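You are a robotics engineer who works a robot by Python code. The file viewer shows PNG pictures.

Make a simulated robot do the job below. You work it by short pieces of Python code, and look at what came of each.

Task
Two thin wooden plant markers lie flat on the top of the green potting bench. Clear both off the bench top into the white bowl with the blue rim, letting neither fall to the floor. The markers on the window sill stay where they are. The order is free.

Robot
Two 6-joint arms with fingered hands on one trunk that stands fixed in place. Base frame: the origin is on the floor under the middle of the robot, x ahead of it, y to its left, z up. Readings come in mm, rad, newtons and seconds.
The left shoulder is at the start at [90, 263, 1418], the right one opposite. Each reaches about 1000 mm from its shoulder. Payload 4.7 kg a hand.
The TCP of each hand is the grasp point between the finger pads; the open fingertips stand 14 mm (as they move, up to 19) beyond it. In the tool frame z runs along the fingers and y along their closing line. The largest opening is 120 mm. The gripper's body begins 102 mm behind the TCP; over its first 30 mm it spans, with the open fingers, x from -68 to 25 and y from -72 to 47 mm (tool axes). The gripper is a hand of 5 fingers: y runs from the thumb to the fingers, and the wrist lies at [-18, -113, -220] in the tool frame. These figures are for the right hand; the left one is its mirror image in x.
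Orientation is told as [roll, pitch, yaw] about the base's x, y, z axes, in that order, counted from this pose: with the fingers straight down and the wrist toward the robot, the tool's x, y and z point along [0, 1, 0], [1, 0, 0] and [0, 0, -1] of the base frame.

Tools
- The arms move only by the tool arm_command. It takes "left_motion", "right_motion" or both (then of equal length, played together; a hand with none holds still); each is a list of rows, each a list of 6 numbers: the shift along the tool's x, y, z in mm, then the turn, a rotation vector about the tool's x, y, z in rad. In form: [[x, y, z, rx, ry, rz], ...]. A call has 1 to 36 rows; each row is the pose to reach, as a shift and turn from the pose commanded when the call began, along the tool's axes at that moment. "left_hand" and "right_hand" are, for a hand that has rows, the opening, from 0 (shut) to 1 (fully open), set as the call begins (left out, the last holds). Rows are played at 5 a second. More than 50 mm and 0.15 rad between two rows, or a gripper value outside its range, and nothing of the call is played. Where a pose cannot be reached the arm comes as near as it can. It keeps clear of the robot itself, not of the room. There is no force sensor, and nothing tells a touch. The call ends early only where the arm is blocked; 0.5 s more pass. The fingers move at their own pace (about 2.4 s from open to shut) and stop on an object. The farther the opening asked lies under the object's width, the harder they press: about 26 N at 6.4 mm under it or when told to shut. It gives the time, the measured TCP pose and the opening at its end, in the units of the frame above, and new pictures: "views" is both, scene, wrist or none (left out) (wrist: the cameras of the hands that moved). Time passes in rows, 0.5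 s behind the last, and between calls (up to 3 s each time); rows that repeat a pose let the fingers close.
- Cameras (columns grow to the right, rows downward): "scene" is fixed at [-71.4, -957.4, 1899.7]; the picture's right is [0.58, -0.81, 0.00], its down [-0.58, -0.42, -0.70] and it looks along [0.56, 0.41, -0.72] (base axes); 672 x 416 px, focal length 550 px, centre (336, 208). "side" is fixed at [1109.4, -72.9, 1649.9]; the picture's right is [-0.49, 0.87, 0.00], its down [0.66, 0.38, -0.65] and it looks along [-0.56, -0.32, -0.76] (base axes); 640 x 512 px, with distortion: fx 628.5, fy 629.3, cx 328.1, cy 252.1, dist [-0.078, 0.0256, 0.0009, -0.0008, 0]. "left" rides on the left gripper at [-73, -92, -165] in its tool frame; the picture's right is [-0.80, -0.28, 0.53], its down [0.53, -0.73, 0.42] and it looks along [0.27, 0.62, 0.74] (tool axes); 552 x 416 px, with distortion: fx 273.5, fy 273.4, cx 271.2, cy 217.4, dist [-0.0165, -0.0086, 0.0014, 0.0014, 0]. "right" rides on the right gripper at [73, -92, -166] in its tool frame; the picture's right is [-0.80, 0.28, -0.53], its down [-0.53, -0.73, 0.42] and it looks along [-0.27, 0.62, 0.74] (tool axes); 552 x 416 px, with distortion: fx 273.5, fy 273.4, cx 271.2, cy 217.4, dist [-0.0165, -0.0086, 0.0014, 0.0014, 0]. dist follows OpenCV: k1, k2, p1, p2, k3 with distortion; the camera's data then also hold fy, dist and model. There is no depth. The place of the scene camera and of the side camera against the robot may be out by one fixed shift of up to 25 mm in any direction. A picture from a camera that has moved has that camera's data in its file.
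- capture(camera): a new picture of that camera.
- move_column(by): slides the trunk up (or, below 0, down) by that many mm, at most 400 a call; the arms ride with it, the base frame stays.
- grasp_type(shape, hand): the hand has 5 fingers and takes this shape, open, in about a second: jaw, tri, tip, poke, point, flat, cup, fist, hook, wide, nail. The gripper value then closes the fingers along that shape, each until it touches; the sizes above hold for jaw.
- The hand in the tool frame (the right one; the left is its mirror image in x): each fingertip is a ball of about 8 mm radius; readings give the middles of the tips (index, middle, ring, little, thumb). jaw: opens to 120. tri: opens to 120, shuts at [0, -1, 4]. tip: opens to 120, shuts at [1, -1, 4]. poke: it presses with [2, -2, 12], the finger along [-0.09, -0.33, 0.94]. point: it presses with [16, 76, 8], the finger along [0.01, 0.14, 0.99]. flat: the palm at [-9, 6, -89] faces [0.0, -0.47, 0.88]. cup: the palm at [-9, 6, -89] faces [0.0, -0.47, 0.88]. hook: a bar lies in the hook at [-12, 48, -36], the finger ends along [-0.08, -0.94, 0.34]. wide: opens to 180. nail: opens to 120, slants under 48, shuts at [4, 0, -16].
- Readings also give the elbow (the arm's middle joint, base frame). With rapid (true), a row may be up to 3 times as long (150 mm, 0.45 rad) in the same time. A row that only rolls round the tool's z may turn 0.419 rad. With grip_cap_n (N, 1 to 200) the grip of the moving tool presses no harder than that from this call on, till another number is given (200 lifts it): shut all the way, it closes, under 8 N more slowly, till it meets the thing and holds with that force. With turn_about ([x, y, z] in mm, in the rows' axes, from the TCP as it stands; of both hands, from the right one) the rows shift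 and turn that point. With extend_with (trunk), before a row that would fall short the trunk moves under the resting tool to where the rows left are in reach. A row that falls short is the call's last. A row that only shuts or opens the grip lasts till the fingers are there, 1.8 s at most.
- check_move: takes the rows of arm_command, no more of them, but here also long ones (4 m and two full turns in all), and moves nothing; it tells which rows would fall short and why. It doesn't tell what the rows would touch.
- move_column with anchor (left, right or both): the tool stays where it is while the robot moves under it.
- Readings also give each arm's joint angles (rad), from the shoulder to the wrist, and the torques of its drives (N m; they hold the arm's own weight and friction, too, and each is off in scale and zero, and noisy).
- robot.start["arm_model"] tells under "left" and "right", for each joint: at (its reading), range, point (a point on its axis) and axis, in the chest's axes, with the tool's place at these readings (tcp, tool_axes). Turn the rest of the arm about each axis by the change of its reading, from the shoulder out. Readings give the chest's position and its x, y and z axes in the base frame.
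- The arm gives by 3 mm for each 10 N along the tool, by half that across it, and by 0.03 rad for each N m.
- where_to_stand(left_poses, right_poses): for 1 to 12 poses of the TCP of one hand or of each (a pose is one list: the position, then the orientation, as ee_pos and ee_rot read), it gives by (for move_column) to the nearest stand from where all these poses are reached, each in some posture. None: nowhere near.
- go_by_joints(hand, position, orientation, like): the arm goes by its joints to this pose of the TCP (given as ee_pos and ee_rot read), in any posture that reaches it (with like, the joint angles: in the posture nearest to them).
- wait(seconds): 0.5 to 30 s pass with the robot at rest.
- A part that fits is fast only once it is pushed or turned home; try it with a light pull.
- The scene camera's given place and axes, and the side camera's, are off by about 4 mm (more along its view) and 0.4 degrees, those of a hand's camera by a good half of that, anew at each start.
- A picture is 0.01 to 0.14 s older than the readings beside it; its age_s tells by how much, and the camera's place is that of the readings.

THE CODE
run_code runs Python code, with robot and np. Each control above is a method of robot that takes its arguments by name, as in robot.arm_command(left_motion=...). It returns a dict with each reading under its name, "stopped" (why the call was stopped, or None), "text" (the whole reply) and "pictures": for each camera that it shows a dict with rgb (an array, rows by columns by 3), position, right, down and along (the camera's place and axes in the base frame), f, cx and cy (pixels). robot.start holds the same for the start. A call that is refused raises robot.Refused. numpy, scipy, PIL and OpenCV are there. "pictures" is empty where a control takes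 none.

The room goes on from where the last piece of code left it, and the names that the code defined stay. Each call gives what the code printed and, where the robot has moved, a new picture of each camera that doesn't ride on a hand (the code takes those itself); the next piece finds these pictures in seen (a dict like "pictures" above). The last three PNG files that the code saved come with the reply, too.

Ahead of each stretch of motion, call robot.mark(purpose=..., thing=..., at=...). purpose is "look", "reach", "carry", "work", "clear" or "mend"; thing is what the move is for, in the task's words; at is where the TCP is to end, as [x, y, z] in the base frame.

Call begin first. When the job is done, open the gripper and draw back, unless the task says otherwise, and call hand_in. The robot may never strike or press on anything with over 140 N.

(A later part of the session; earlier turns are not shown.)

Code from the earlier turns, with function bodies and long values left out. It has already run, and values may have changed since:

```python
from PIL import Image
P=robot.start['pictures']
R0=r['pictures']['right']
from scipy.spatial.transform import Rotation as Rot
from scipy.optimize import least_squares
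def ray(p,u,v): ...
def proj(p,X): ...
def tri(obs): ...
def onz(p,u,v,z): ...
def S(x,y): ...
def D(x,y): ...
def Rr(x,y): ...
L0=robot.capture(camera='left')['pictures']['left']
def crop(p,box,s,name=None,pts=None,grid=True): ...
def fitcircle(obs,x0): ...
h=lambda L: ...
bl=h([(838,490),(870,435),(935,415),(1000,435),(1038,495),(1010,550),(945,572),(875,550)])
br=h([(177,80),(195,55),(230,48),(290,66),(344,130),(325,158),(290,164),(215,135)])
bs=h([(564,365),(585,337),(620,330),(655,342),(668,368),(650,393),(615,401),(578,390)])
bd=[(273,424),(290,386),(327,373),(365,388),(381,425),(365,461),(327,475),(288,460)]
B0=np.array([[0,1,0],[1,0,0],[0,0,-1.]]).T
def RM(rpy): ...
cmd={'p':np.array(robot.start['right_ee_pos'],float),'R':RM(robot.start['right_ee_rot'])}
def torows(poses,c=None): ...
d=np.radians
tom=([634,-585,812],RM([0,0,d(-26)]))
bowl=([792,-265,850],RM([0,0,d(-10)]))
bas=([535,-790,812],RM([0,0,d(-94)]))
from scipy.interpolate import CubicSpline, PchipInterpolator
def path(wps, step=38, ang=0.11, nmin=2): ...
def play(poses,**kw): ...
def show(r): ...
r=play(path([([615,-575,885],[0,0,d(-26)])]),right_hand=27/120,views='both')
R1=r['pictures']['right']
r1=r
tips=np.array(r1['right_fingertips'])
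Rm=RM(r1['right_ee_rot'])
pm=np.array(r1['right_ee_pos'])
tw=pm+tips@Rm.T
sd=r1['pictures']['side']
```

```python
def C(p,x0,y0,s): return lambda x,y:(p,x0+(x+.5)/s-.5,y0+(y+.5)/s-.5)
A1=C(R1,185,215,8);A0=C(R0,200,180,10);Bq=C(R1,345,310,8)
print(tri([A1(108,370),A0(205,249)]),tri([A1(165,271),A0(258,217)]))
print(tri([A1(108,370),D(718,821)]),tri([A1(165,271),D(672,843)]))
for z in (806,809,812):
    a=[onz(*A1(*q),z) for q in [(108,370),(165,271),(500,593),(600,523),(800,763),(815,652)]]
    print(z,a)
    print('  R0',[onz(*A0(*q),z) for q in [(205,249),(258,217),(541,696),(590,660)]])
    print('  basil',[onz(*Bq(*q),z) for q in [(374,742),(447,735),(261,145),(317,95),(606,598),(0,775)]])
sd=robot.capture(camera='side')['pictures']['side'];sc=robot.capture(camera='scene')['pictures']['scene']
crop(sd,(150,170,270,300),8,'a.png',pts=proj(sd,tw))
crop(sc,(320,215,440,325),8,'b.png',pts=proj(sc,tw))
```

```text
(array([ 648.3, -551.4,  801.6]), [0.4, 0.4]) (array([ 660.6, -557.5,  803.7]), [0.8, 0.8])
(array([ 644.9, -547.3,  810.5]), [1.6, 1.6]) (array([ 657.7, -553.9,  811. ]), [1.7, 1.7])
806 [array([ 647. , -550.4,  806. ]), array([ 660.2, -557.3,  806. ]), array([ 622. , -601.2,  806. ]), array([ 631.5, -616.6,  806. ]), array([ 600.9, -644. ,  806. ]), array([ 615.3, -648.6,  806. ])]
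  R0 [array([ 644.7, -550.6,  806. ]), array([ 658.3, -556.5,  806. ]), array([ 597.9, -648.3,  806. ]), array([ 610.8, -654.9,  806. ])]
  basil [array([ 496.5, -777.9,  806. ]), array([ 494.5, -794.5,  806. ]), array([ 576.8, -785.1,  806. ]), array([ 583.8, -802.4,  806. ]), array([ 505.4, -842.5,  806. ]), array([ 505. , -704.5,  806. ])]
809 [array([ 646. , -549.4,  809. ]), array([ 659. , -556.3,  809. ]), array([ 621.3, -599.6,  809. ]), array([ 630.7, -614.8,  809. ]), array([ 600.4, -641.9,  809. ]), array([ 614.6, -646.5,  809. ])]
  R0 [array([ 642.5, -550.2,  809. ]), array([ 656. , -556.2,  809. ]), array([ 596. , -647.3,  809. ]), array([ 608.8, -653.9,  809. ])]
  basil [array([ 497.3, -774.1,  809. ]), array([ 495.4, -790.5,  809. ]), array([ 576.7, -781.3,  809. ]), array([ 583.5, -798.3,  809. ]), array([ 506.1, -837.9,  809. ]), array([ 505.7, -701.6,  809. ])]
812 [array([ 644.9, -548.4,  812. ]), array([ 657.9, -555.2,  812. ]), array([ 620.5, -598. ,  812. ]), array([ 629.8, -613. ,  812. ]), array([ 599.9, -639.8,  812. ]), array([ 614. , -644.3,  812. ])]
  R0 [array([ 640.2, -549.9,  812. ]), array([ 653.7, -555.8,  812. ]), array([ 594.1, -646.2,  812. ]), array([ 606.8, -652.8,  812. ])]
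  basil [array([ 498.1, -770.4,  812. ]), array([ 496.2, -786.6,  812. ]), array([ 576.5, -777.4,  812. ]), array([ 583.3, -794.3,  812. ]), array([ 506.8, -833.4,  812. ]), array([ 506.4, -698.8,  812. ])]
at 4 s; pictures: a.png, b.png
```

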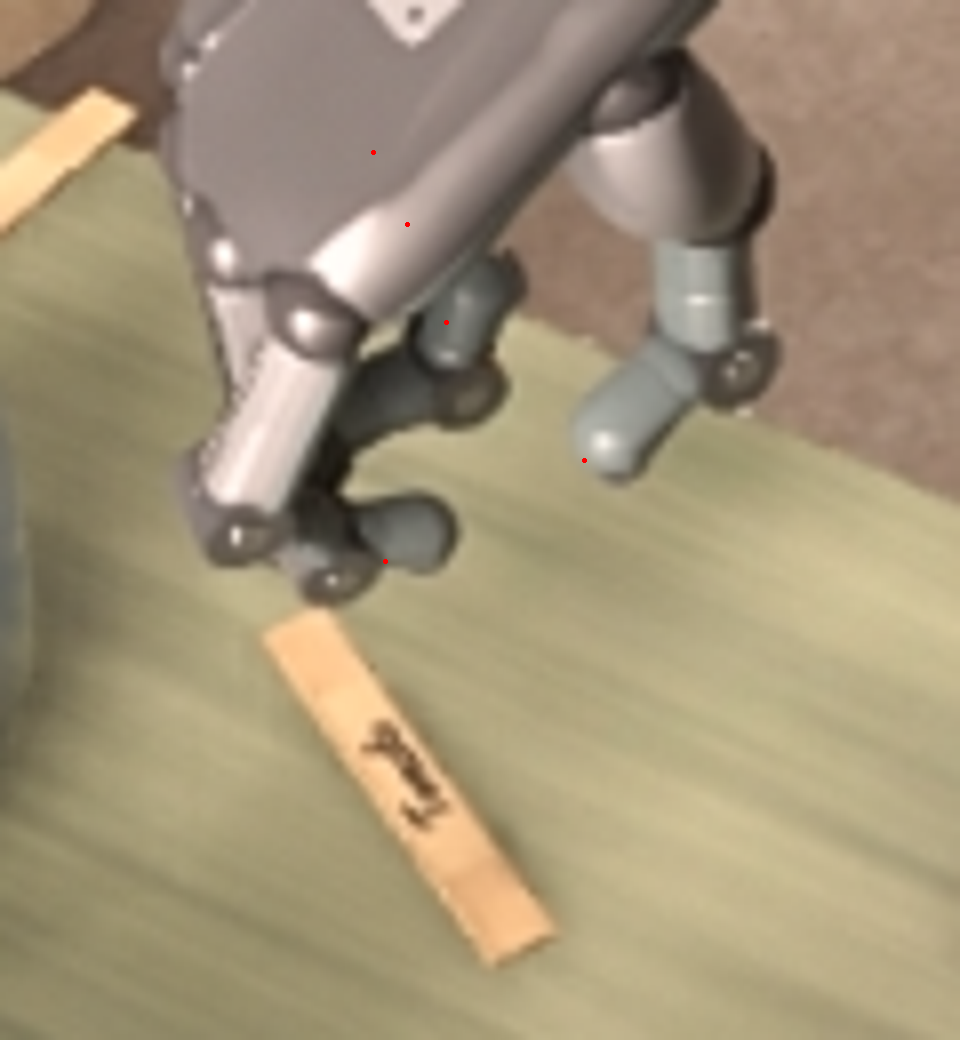

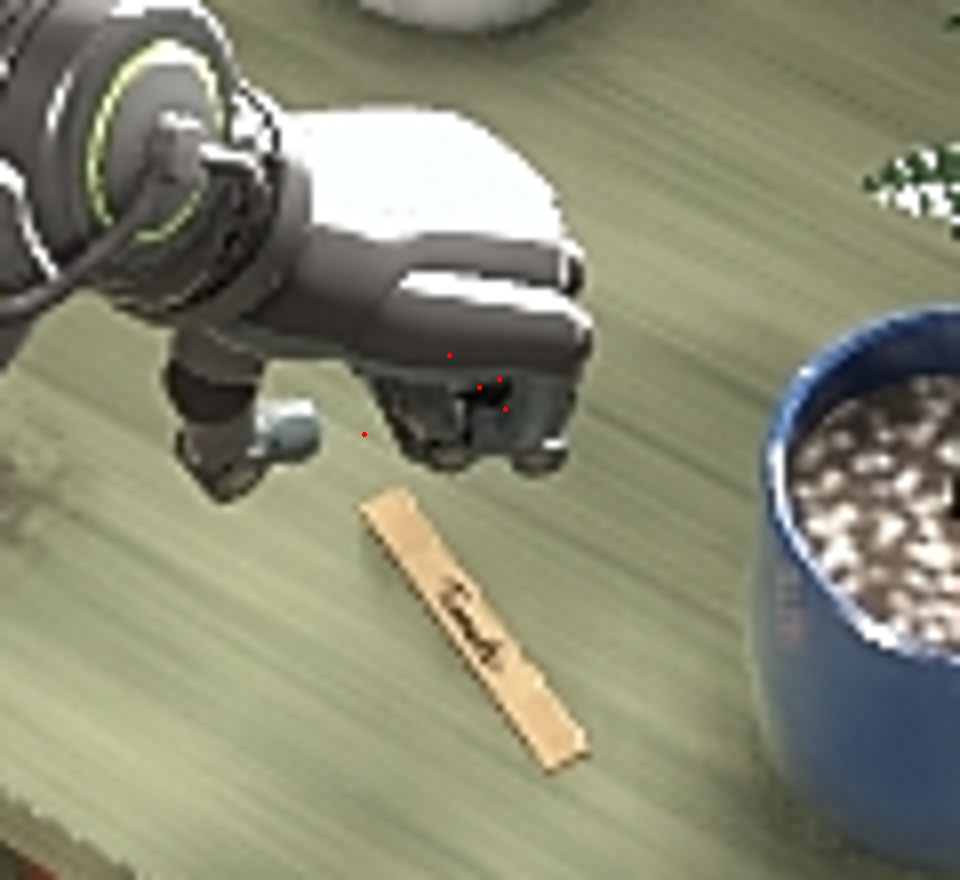

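```python
SD=C(sd,150,170,8);SC=C(sc,320,215,8)
def group(p):
    if p['f']>600: return 0
    if p['f']>500: return 1
    return 2
def adj(p,q):
    g=group(p);t=q[6*g:6*g+3];w=q[6*g+3:6*g+6]
    M=np.c_[p['right'],p['down'],p['along']];M2=M@Rot.from_rotvec(w).as_matrix()
    o=dict(p);o['position']=p['position']+M@t;o['right'],o['down'],o['along']=M2.T;return o
flat={'t0':[A1(108,370),A0(205,249),SD(558,935),SC(359,511)],
 't1':[A1(165,271),A0(258,217),SD(496,968),SC(403,487)],
 't2':[A0(541,696),SD(325,603),SC(548,774)],
 't3':[A0(590,660),SD(261,636),SC(591,753)],
 'b0':[Bq(374,742),D(404,205),S(522,880)],
 'b1':[Bq(447,735),D(370,186),S(558,906)],
 'b2':[S(720,695)],'b3':[S(686,671)],
 'corner':[Bq(606,598),D(226,161),S(705,975)]}
known=[(tw[4],[SD(609,443),SC(290,429),A1(617,640)]),(tw[0],[SD(418,532),A1(745,215)])]
names=list(flat)
def res(x):
    q=x[:18];z=x[18];out=[]
    for i,n in enumerate(names):
        X=[x[19+2*i],x[20+2*i],z-(2 if n=='corner' else 0)]
        for p,u,v in flat[n]: out+=list((proj(adj(p,q),X)[0]-[u,v])/0.6)
    for X,ob in known:
        for p,u,v in ob: out+=list((proj(adj(p,q),X)[0]-[u,v])/(1.5 if group(p)==2 else 0.8))
    out+=list(q/np.array([12]*3+[.007]*3+[12]*3+[.007]*3+[2]*3+[.004]*3))
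    return out
x0=np.r_[np.zeros(18),806,np.concatenate([onz(*flat[n][0],806)[:2] for n in names])]
s=least_squares(res,x0,x_scale='jac');Q=s.x[:18]
cov=np.linalg.inv(s.jac.T@s.jac)
print(s.cost,'z',s.x[18],'+-',cov[18,18]**.5);print(Q.reshape(3,6).round(4))
W={n:s.x[19+2*i:21+2*i] for i,n in enumerate(names)};print({n:v.round(1) for n,v in W.items()})
tc=(W['t0']+W['t1']+W['t2']+W['t3'])/4;ta=(W['t0']+W['t1']-W['t2']-W['t3'])/2
bc=(W['b0']+W['b1']+W['b2']+W['b3'])/4;ba=(W['b2']+W['b3']-W['b0']-W['b1'])/2
print(tc,np.linalg.norm(ta),np.degrees(np.arctan2(ta[1],ta[0]))-90,bc,np.linalg.norm(ba),np.degrees(np.arctan2(ba[1],ba[0]))-90)
psc=[S(*a)[1:] for a in [(512,260),(560,170),(660,140),(780,170),(868,290),(820,390),(700,420),(570,370)]]
psd=[(65,220),(75,197),(112,183),(140,193),(146,208),(130,231),(95,240),(72,234)]
print('pot',fitcircle([(adj(P['scene'],Q),psc),(adj(P['side'],Q),psd)],[690,-740,930,65]))
print('bowl',fitcircle([(adj(P['scene'],Q),bs),(adj(P['side'],Q),bd),(adj(R0,Q),br),(L0,bl)],[760,-280,860,75]))
```

```text
9.218242332497068 z 802.2744628302545 +- 1.4319502081645852
[[-9.30420e+00  2.44880e+00  3.37570e+00 -3.00000e-03  2.60000e-03
   4.80000e-03]
 [ 1.33186e+01  2.19720e+00  3.29700e-01  9.00000e-04  5.30000e-03
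   4.00000e-04]
 [ 3.85300e-01 -2.52200e-01 -1.06850e+00 -1.70000e-03  1.50000e-03
  -3.80000e-03]]
{'t0': array([ 647.6, -552.3]), 't1': array([ 661.2, -559. ]), 't2': array([ 598.9, -651. ]), 't3': array([ 612.7, -657.8]), 'b0': array([ 494.3, -786.6]), 'b1': array([ 492.4, -802.7]), 'b2': array([ 602.3, -810. ]), 'b3': array([ 604., -795.]), 'corner': array([ 502.9, -855.8])}
[ 630.10914265 -605.03634269] 110.02922458918341 -26.20509718274593 [ 548.2550771  -798.58730739] 110.09504800377317 -94.06794809461876
pot (array([ 679.2, -737.2,  921. ,   64.8]), array([-0.2, -0. , -0.5,  0.1,  0.7,  0.2, -0.6, -0.3, -0.9,  1.3, -0.3,
       -1.3,  1.3,  2. , -1.9,  0.2]))
bowl (array([ 794.2, -264.3,  859.1,   72.4]), array([-2.2, -1.8, -2.3, -1.9,  1.1,  3. ,  0.4, -1.7, -1.7, -0.4, -0. ,
        0.6,  1.7,  3.1,  1.9,  0.6,  1.4,  0.2,  2.1,  2.9, -2. , -3.4,
       -0.3,  1.3, -1.7, -1.9,  1.3,  1.8,  1.6, -0.3, -0.8, -2.6]))
at 4 s; pictures: none, as the robot has not moved
```

```python
yaw=d(-26.2);Rg=RM([0,0,yaw])
off=np.array(r1['right_ee_pos'])-cmd['p']
g=np.r_[tc,0]+Rg@np.array([15-3,0.5,0]); g[2]=803; print(g)
gc=g-off
robot.mark(purpose='reach',thing='the wooden plant marker (Tomato) on the bench top',at=[float(g[0]),float(g[1]),794])
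r=play(path([(gc+[-2,2,30],[0,0,yaw]),(gc,[0,0,yaw])],step=22),views='wrist')
r2=r;R2=r['pictures']['right']
def tipsw(r): return np.array(r['right_ee_pos'])+np.array(r['right_fingertips'])@RM(r['right_ee_rot']).T
tw2=tipsw(r);print(tw2[[0,4]],tw2[[0,4]].mean(0))
mk=[np.r_[W[n],802.3] for n in ('t0','t1','t2','t3')]
crop(R2,(185,195,325,335),7,'a.png',pts=proj(adj(R2,Q),np.r_[tw2[[0,4]],mk]))
sd2=robot.capture(camera='side')['pictures']['side']
crop(sd2,(130,190,260,310),8,'b.png',pts=proj(adj(sd2,Q),np.r_[tw2[[0,4]],mk]))
```

```text
[ 635.85584207 -594.48999518  803.        ]
cmd [ 636.9 -596.3  802.2] meas [635.7, -595.7, 802.6] [-0.003, 0.003, -0.451] gap 27.1
 tips [[3.0, 22.2, -14.4], [-10.1, -5.1, -55.6], [-29.6, -8.2, -65.1], [-44.2, -9.4, -72.4], [3.1, -23.1, -16.0]] 
 tq [16.52, 17.44, 1.25, 8.29, -0.34, 0.95, -0.02] q [0.239, 0.597, 0.0, 1.216, 0.337, -0.895, 0.421] chest [6.3, -4.1, 1410.3] t 6.0
[[ 657.04544628 -602.65609057  816.92427055]
 [ 616.3250981  -582.81923127  818.65985595]] [ 636.68527219 -592.73766092  817.79206325]
at 6 s; pictures: scene, side, a.png, b.png
```

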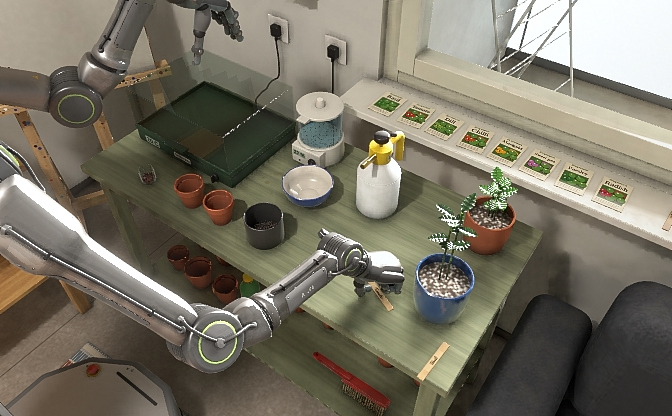

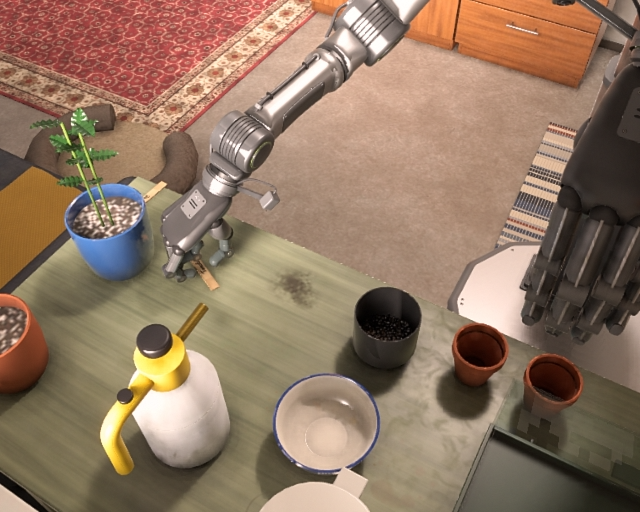

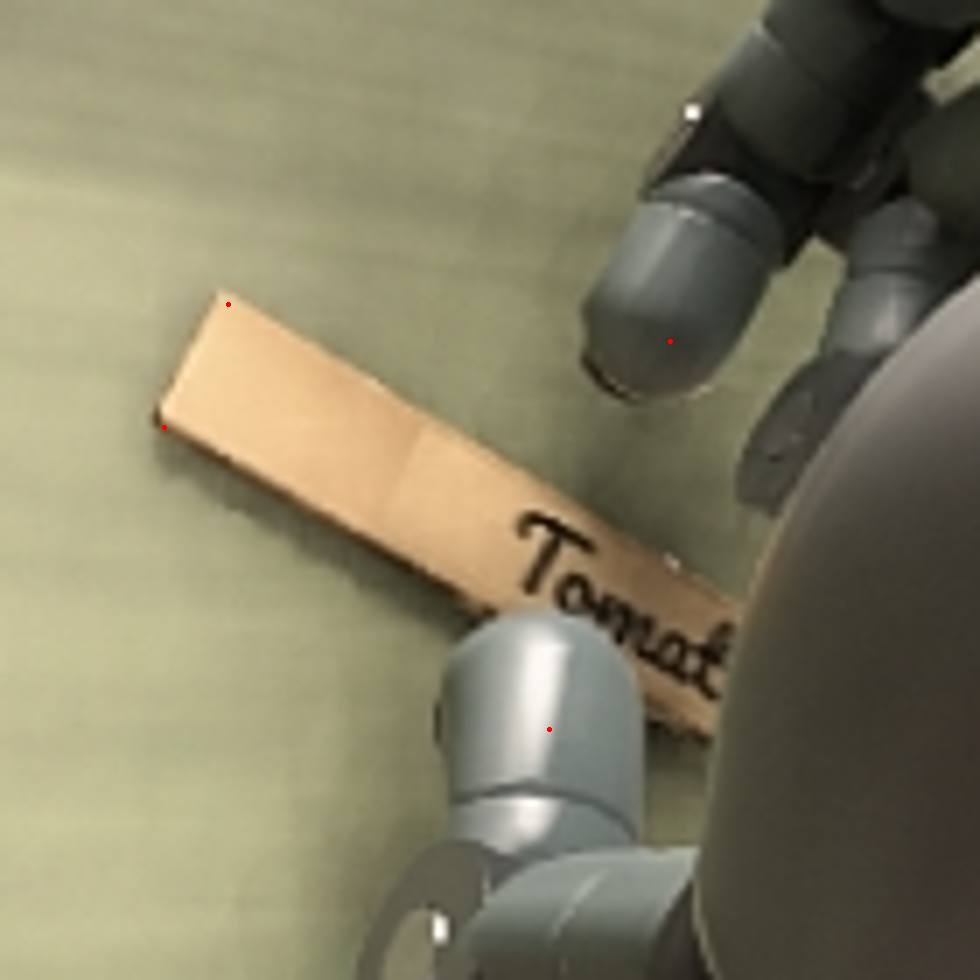

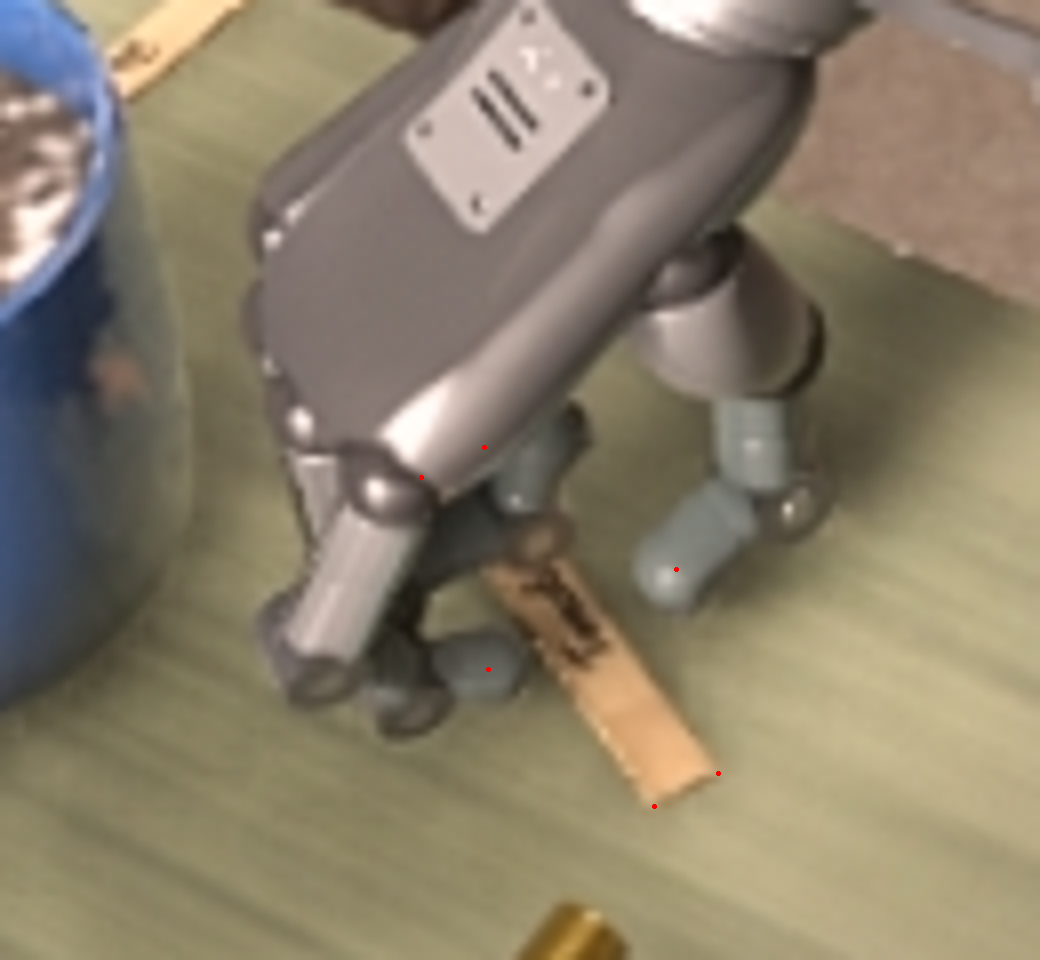

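```python
p0=cmd['p'].copy()
r=play([(p0+[0,0,-k],Rg) for k in (3.5,6.5,9)],views='wrist');r3=r
print(np.array(r['right_ee_pos'])-cmd['p'])
R3=r['pictures']['right'];tw3=tipsw(r);print(tw3[[0,4]])
crop(R3,(185,195,325,335),7,'a.png',pts=proj(adj(R3,Q),np.r_[tw3[[0,4]],mk]))
```

```text
cmd [ 636.9 -596.3  793.2] meas [634.8, -596.7, 794.2] [-0.003, 0.003, -0.451] gap 27.1
 tips [[3.0, 22.2, -14.4], [-10.1, -5.1, -55.6], [-29.6, -8.2, -65.1], [-44.2, -9.4, -72.4], [3.1, -23.1, -16.0]] 
 tq [17.33, 17.53, 1.28, 7.84, -0.32, 1.12, -0.1] q [0.241, 0.588, 0.0, 1.192, 0.333, -0.874, 0.414] chest [6.3, -4.0, 1410.3] t 7.0
[-2.05584207 -0.41000482  1.        ]
[[ 656.14544628 -603.65609057  808.52427055]
 [ 615.4250981  -583.81923127  810.25985595]]
at 7 s; pictures: scene, side, a.png
```

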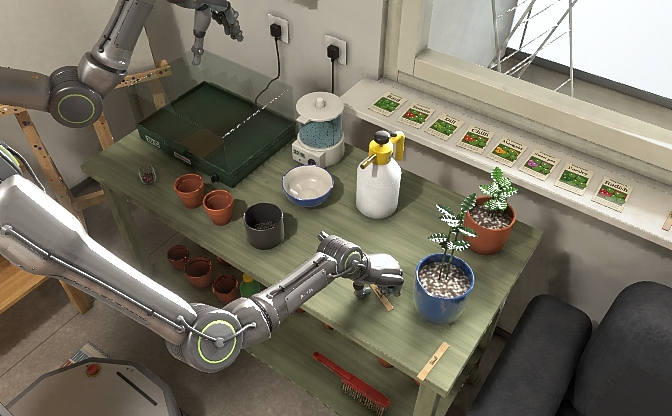

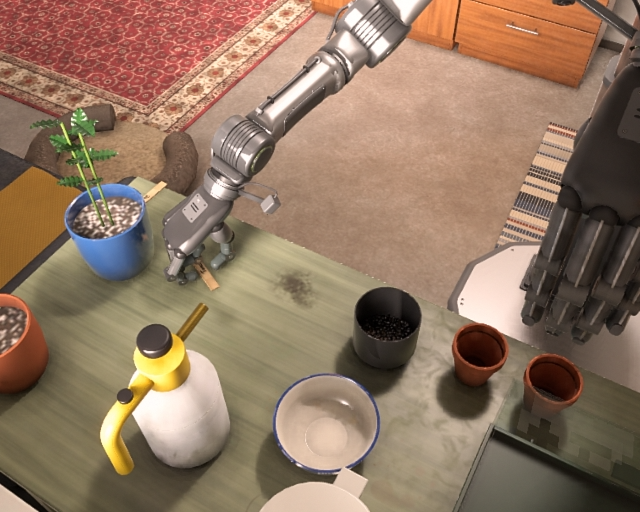

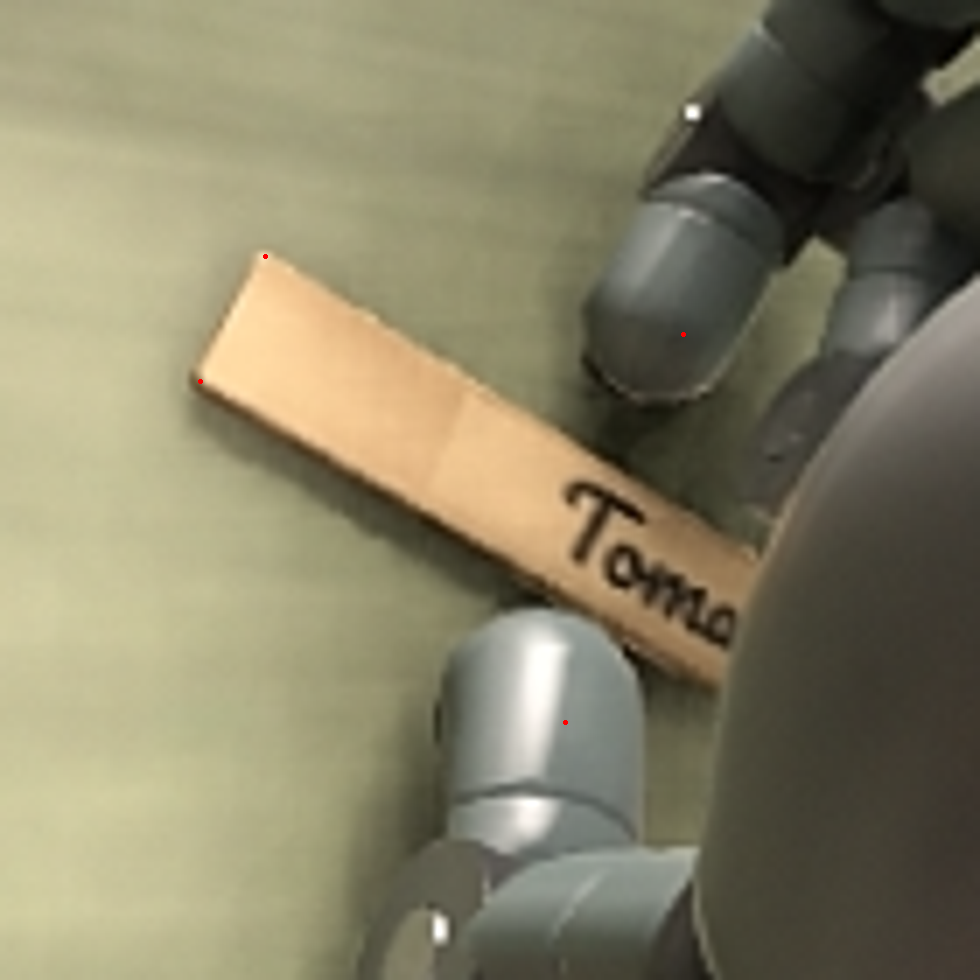

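```python
p0=cmd['p'].copy()
r=play([(p0+[0,0,-3],Rg)],views='wrist');r4=r
print(np.array(r['right_ee_pos'])-cmd['p'])
R4=r['pictures']['right'];tw4=tipsw(r);print(tw4[[0,4]])
crop(R4,(185,195,325,335),7,'a.png',pts=proj(adj(R4,Q),np.r_[tw4[[0,4]],mk]))
```

```text
cmd [ 636.9 -596.3  790.2] meas [634.4, -596.0, 793.2] [0.001, -0.002, -0.452] gap 27.3
 tips [[3.0, 22.2, -14.4], [-10.1, -5.1, -55.6], [-29.6, -8.2, -65.1], [-44.2, -9.4, -72.4], [3.1, -23.1, -16.0]] 
 tq [14.88, 15.28, 1.2, 6.37, -0.1, 0.49, -0.16] q [0.239, 0.586, 0.0, 1.187, 0.33, -0.866, 0.414] chest [5.9, -3.7, 1410.4] t 7.6
[-2.45584207  0.28999518  3.        ]
[[ 655.64862675 -602.99782364  807.64736396]
 [ 614.93804284 -583.12246757  809.15686002]]
at 8 s; pictures: scene, side, a.png
```

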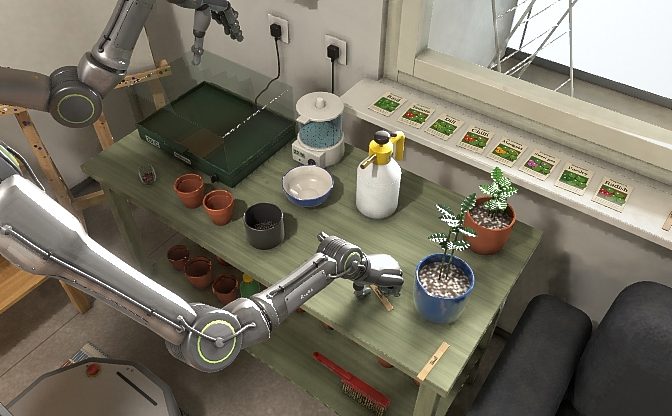

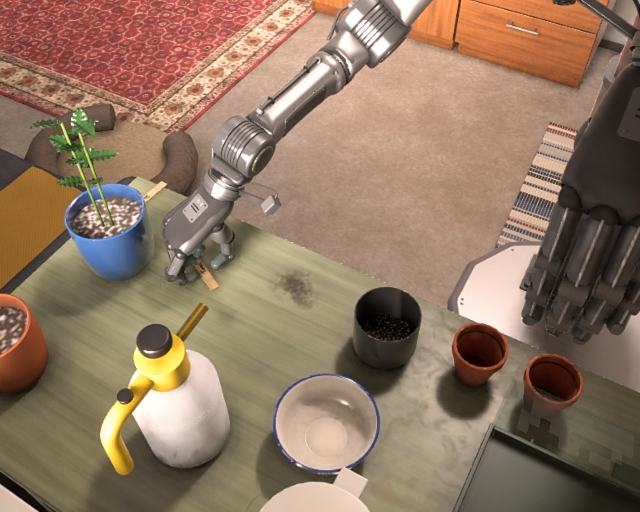

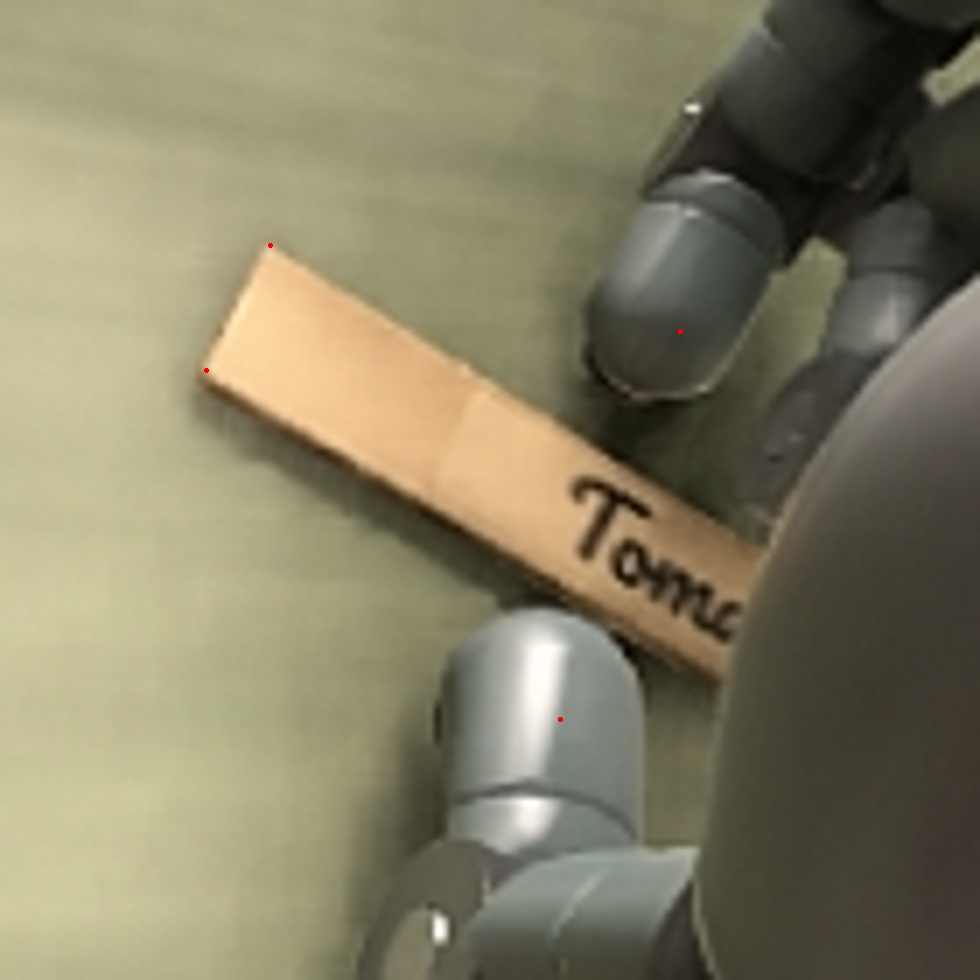

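```python
r=play([(cmd['p'].copy(),Rg)],right_hand=0,grip_cap_n=5,views='wrist');r5=r
print(np.array(r['right_ee_pos'])-cmd['p'])
R5=r['pictures']['right'];tw5=tipsw(r);print(tw5[[0,4]])
crop(R5,(185,195,325,335),7,'a.png',pts=proj(adj(R5,Q),np.r_[tw5[[0,4]],mk]))
```

```text
cmd [ 636.9 -596.3  790.2] meas [634.5, -595.7, 793.0] [0.001, -0.002, -0.452] gap 15.6
 tips [[4.8, 13.7, -15.2], [-10.1, -5.1, -55.6], [-29.6, -8.2, -65.1], [-44.2, -9.4, -72.4], [3.6, -17.6, -15.9]] 
 tq [14.76, 16.36, 1.16, 6.78, -0.03, 0.4, -0.18] q [0.241, 0.586, 0.0, 1.187, 0.332, -0.866, 0.414] chest [5.8, -3.6, 1410.4] t 8.4
[-2.35584207  0.58999518  2.8       ]
[[ 648.88663703 -597.36610824  808.23216197]
 [ 620.20430284 -584.77488282  808.86836027]]
at 8 s; pictures: scene, side, a.png
```

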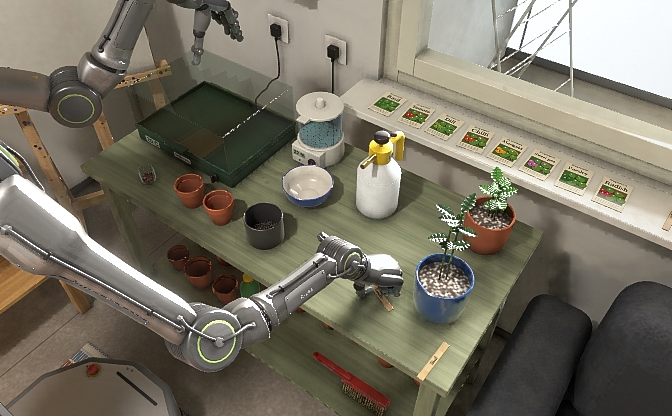

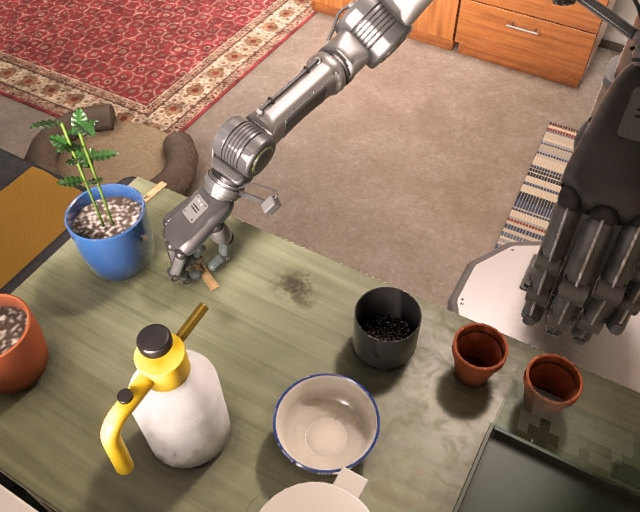

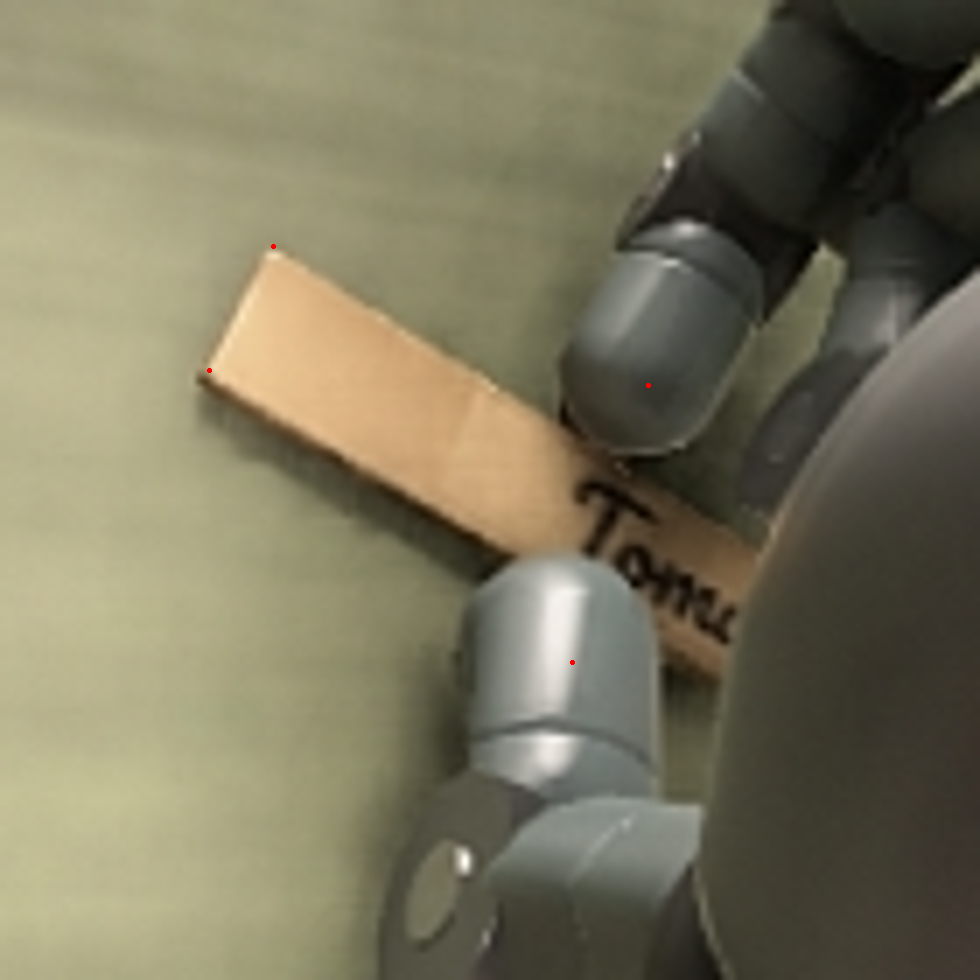

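```python
robot.mark(purpose='carry',thing='the wooden plant marker (Tomato) into the white bowl with the blue rim',at=[796,-254,835])
p0=cmd['p'].copy()
r=play([(p0+[0,0,k],Rg) for k in (5,12,20,28,36)],views='wrist');r6=r
R6=r['pictures']['right'];tw6=tipsw(r);print(tw6[[0,4]])
crop(R6,(185,195,325,335),7,'a.png')
sd2=robot.capture(camera='side')['pictures']['side']
crop(sd2,(130,190,260,310),8,'b.png')
```

```text
cmd [ 636.9 -596.3  826.2] meas [634.8, -596.1, 827.1] [-0.001, 0.001, -0.451] gap 8.2
 tips [[4.0, 12.5, -14.7], [-10.9, -4.0, -66.4], [-29.1, -5.7, -77.0], [-43.9, -7.5, -81.4], [1.5, -16.9, -16.0]] 
 tq [17.3, 18.9, 1.05, 8.11, -0.2, 0.97, -0.1] q [0.229, 0.621, 0.0, 1.292, 0.347, -0.96, 0.443] chest [6.2, -4.1, 1410.3] t 10.2
[[ 647.81323643 -597.94144968  841.7834853 ]
 [ 620.2649811  -587.37642843  843.115384  ]]
at 10 s; pictures: scene, side, a.png, b.png
```

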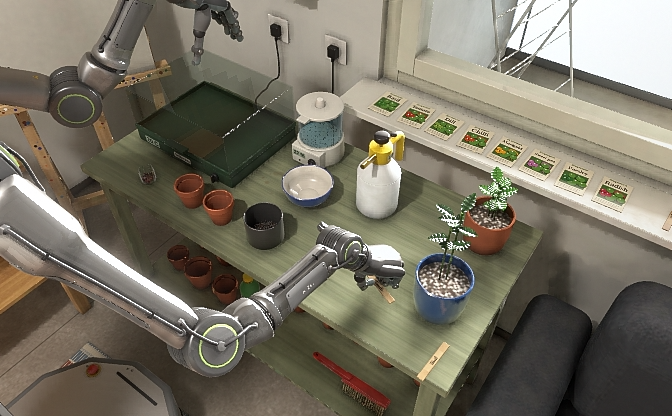

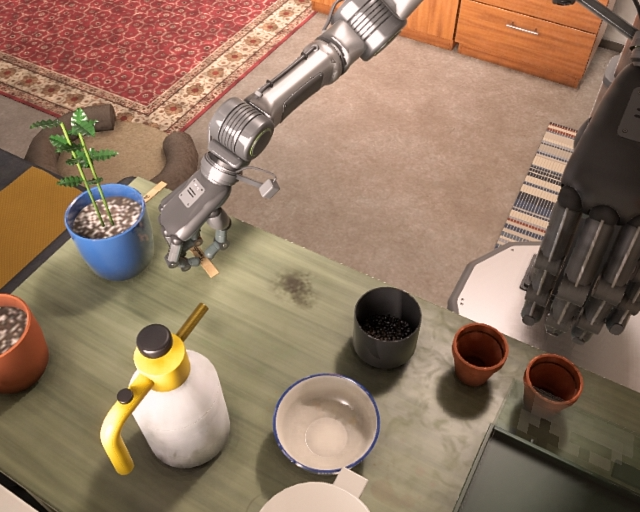

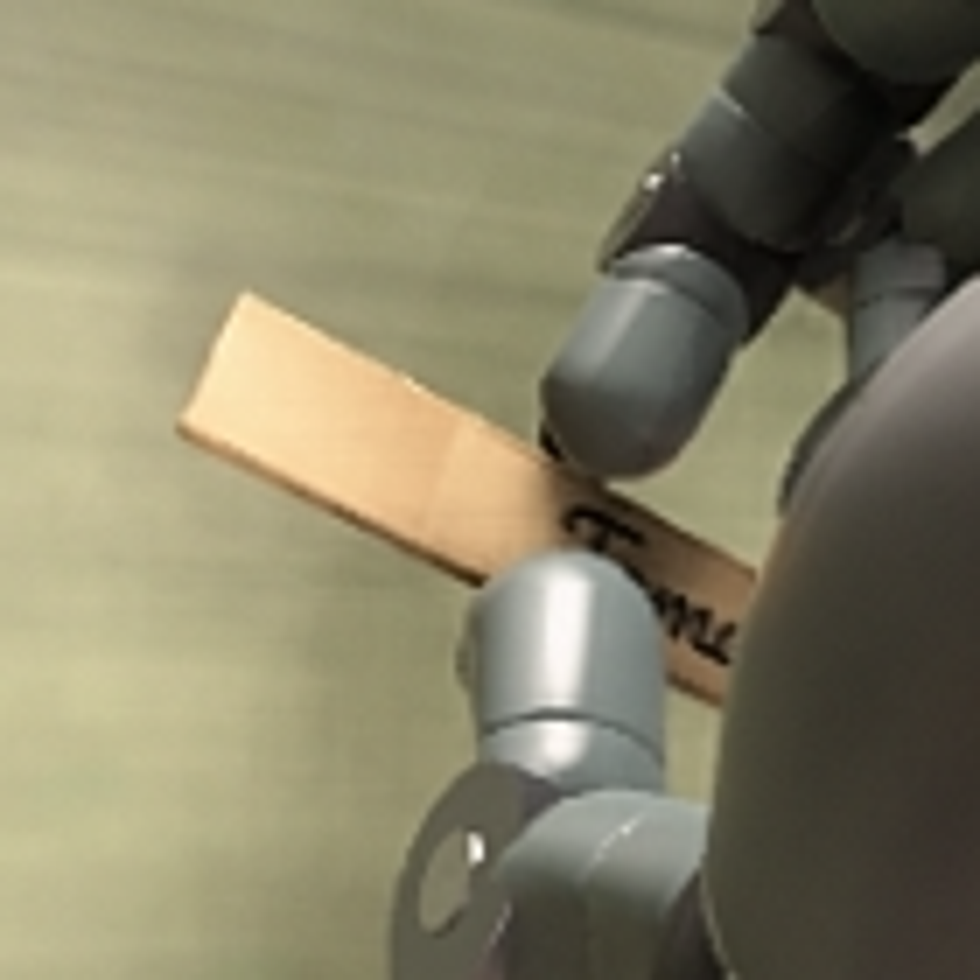

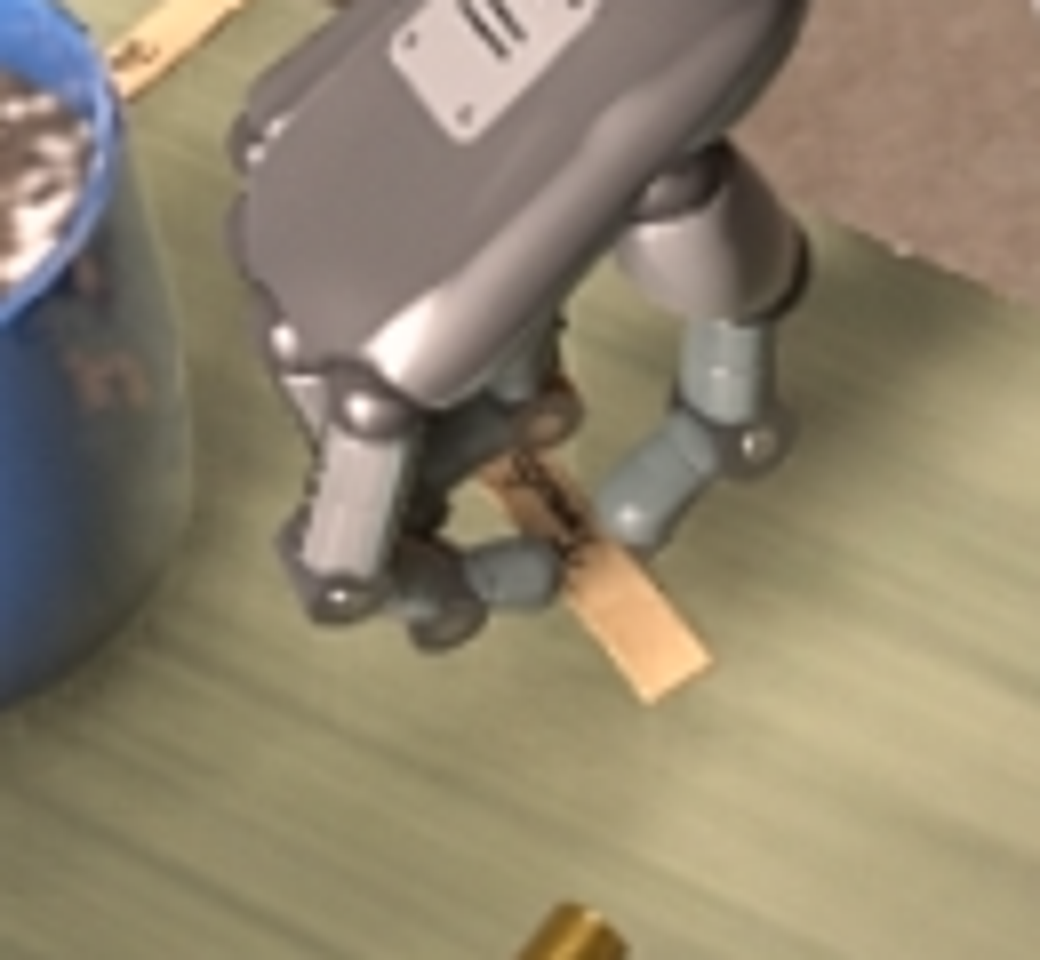

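```python
bowlc=np.array([793.5,-264.5])
yb=d(-12);Rb=RM([0,0,yb])
pb=np.r_[bowlc,0]-Rb@np.array([-11,-2,0])+[2,0,0];pb[2]=838;print(pb)
poses=path([([660,-500,878],[0,0,d(-22)]),([700,-365,897],[0,0,d(-16)]),([pb[0]-22,pb[1]-12,890],[0,0,yb]),([pb[0],pb[1],866],[0,0,yb]),(pb,[0,0,yb])],step=36)
print(len(poses),np.array([p for p,_ in poses]).round(0).tolist())
ck=robot.check_move(right_motion=torows(poses))['text'];print(ck)
if ck.startswith('every row'):
    r=play(poses,views='wrist');r7=r;R7=r['pictures']['right']
    Image.fromarray(R7['rgb']).resize((1104,832),Image.BICUBIC).save('a.png')
    sd2=robot.capture(camera='side')['pictures']['side']
    crop(sd2,(250,340,410,500),6,'b.png')
```

```text
[ 799.7433238  -254.15619977  838.        ]
16 [[639.0, -588.0, 832.0], [642.0, -573.0, 843.0], [648.0, -548.0, 858.0], [655.0, -520.0, 872.0], [663.0, -490.0, 880.0], [670.0, -459.0, 887.0], [679.0, -426.0, 892.0], [688.0, -394.0, 896.0], [700.0, -365.0, 897.0], [716.0, -335.0, 897.0], [737.0, -307.0, 895.0], [760.0, -281.0, 893.0], [782.0, -263.0, 888.0], [800.0, -254.0, 866.0], [800.0, -254.0, 849.0], [800.0, -254.0, 838.0]]
every row is in reach
right fingertips at the last pose, as now bent (base frame): [[810.0, -252.0, 852.0], [792.0, -262.0, 905.0], [786.0, -280.0, 914.0], [782.0, -295.0, 920.0], [781.0, -248.0, 854.0]]
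cmd [ 799.7 -254.2  838. ] meas [797.6, -253.2, 838.5] [-0.004, 0.005, -0.21] gap 0.0
 tips [[4.9, 5.1, -14.8], [-9.7, -3.2, -67.9], [-29.9, -6.6, -76.1], [-43.1, -8.2, -83.2], [3.2, -8.3, -16.6]] 
 tq [26.04, 4.67, 1.19, 10.12, -0.36, 1.12, -0.01] q [0.621, 0.103, 0.0, 1.012, -0.098, -1.004, 0.398] chest [7.1, -2.0, 1410.7] t 13.8
at 14 s; pictures: scene, side, a.png, b.png
```

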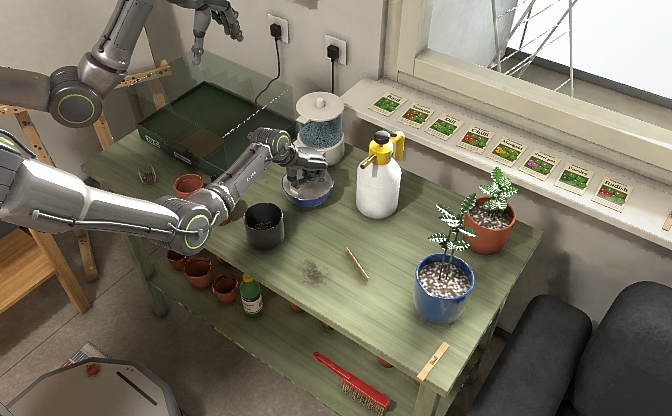

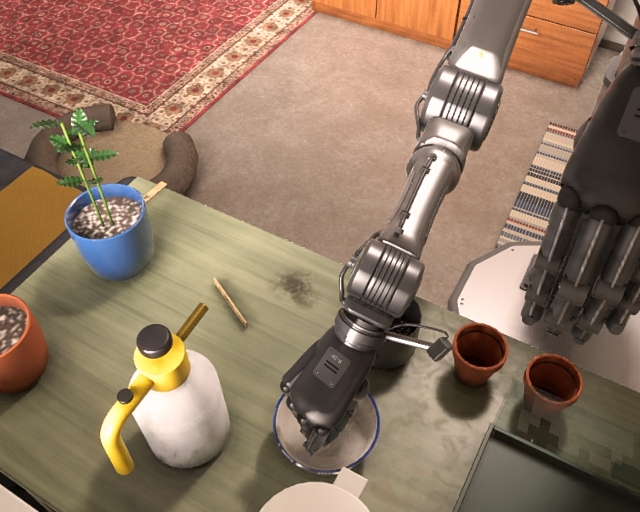

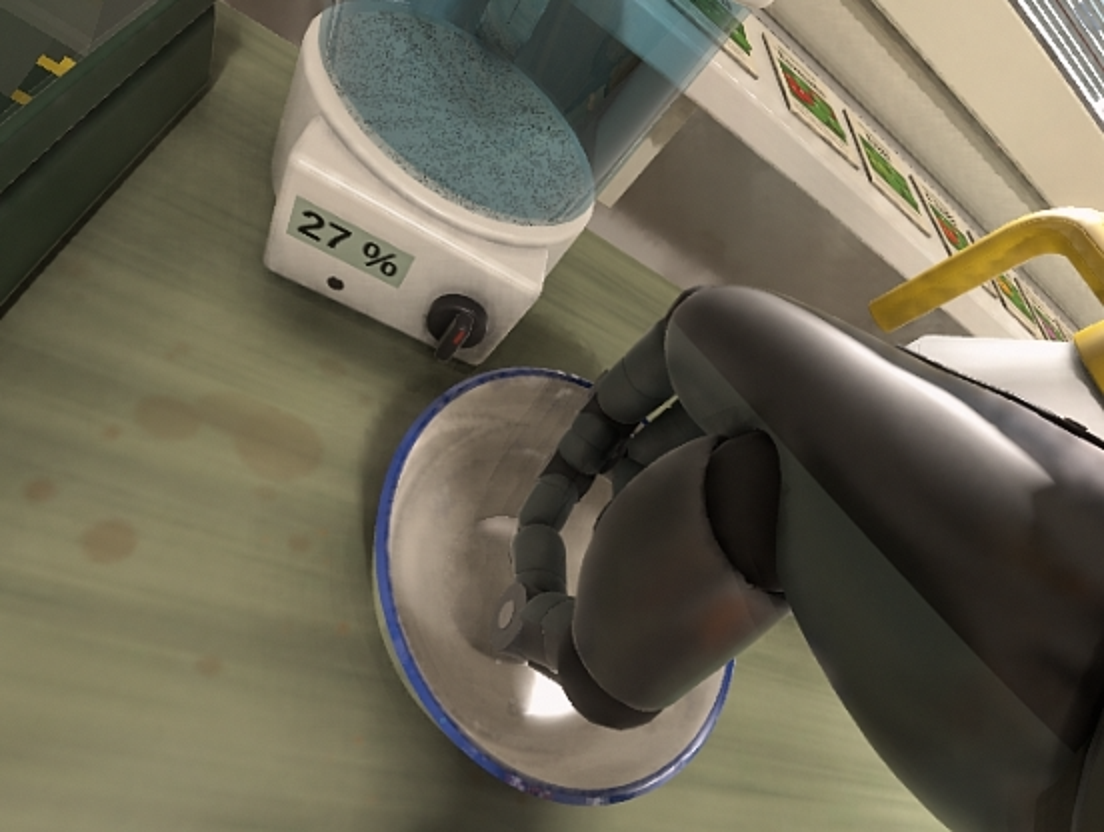

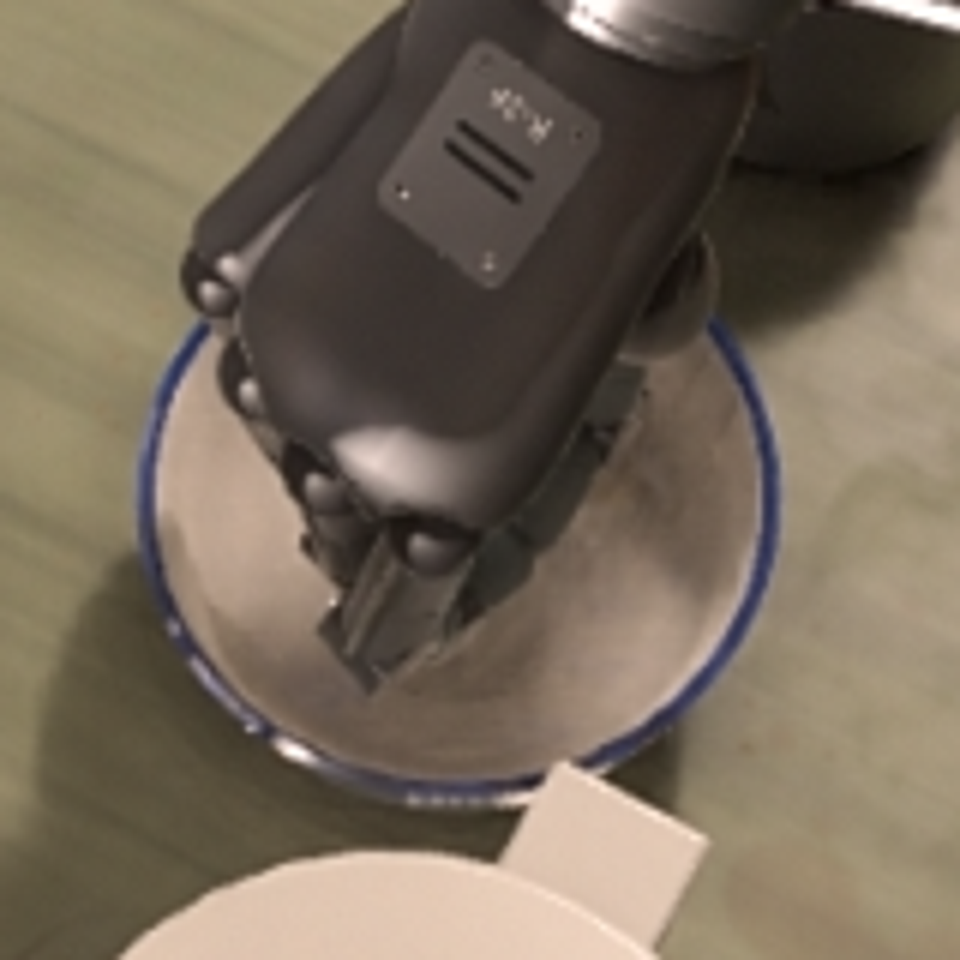

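```python
sd3=robot.capture(camera='side')['pictures']['side'];sc3=robot.capture(camera='scene')['pictures']['scene']
crop(sd3,(195,265,265,335),14,'a.png');crop(sc3,(330,235,390,295),16,'b.png')
```

```text
at 14 s; pictures: a.png, b.png
```

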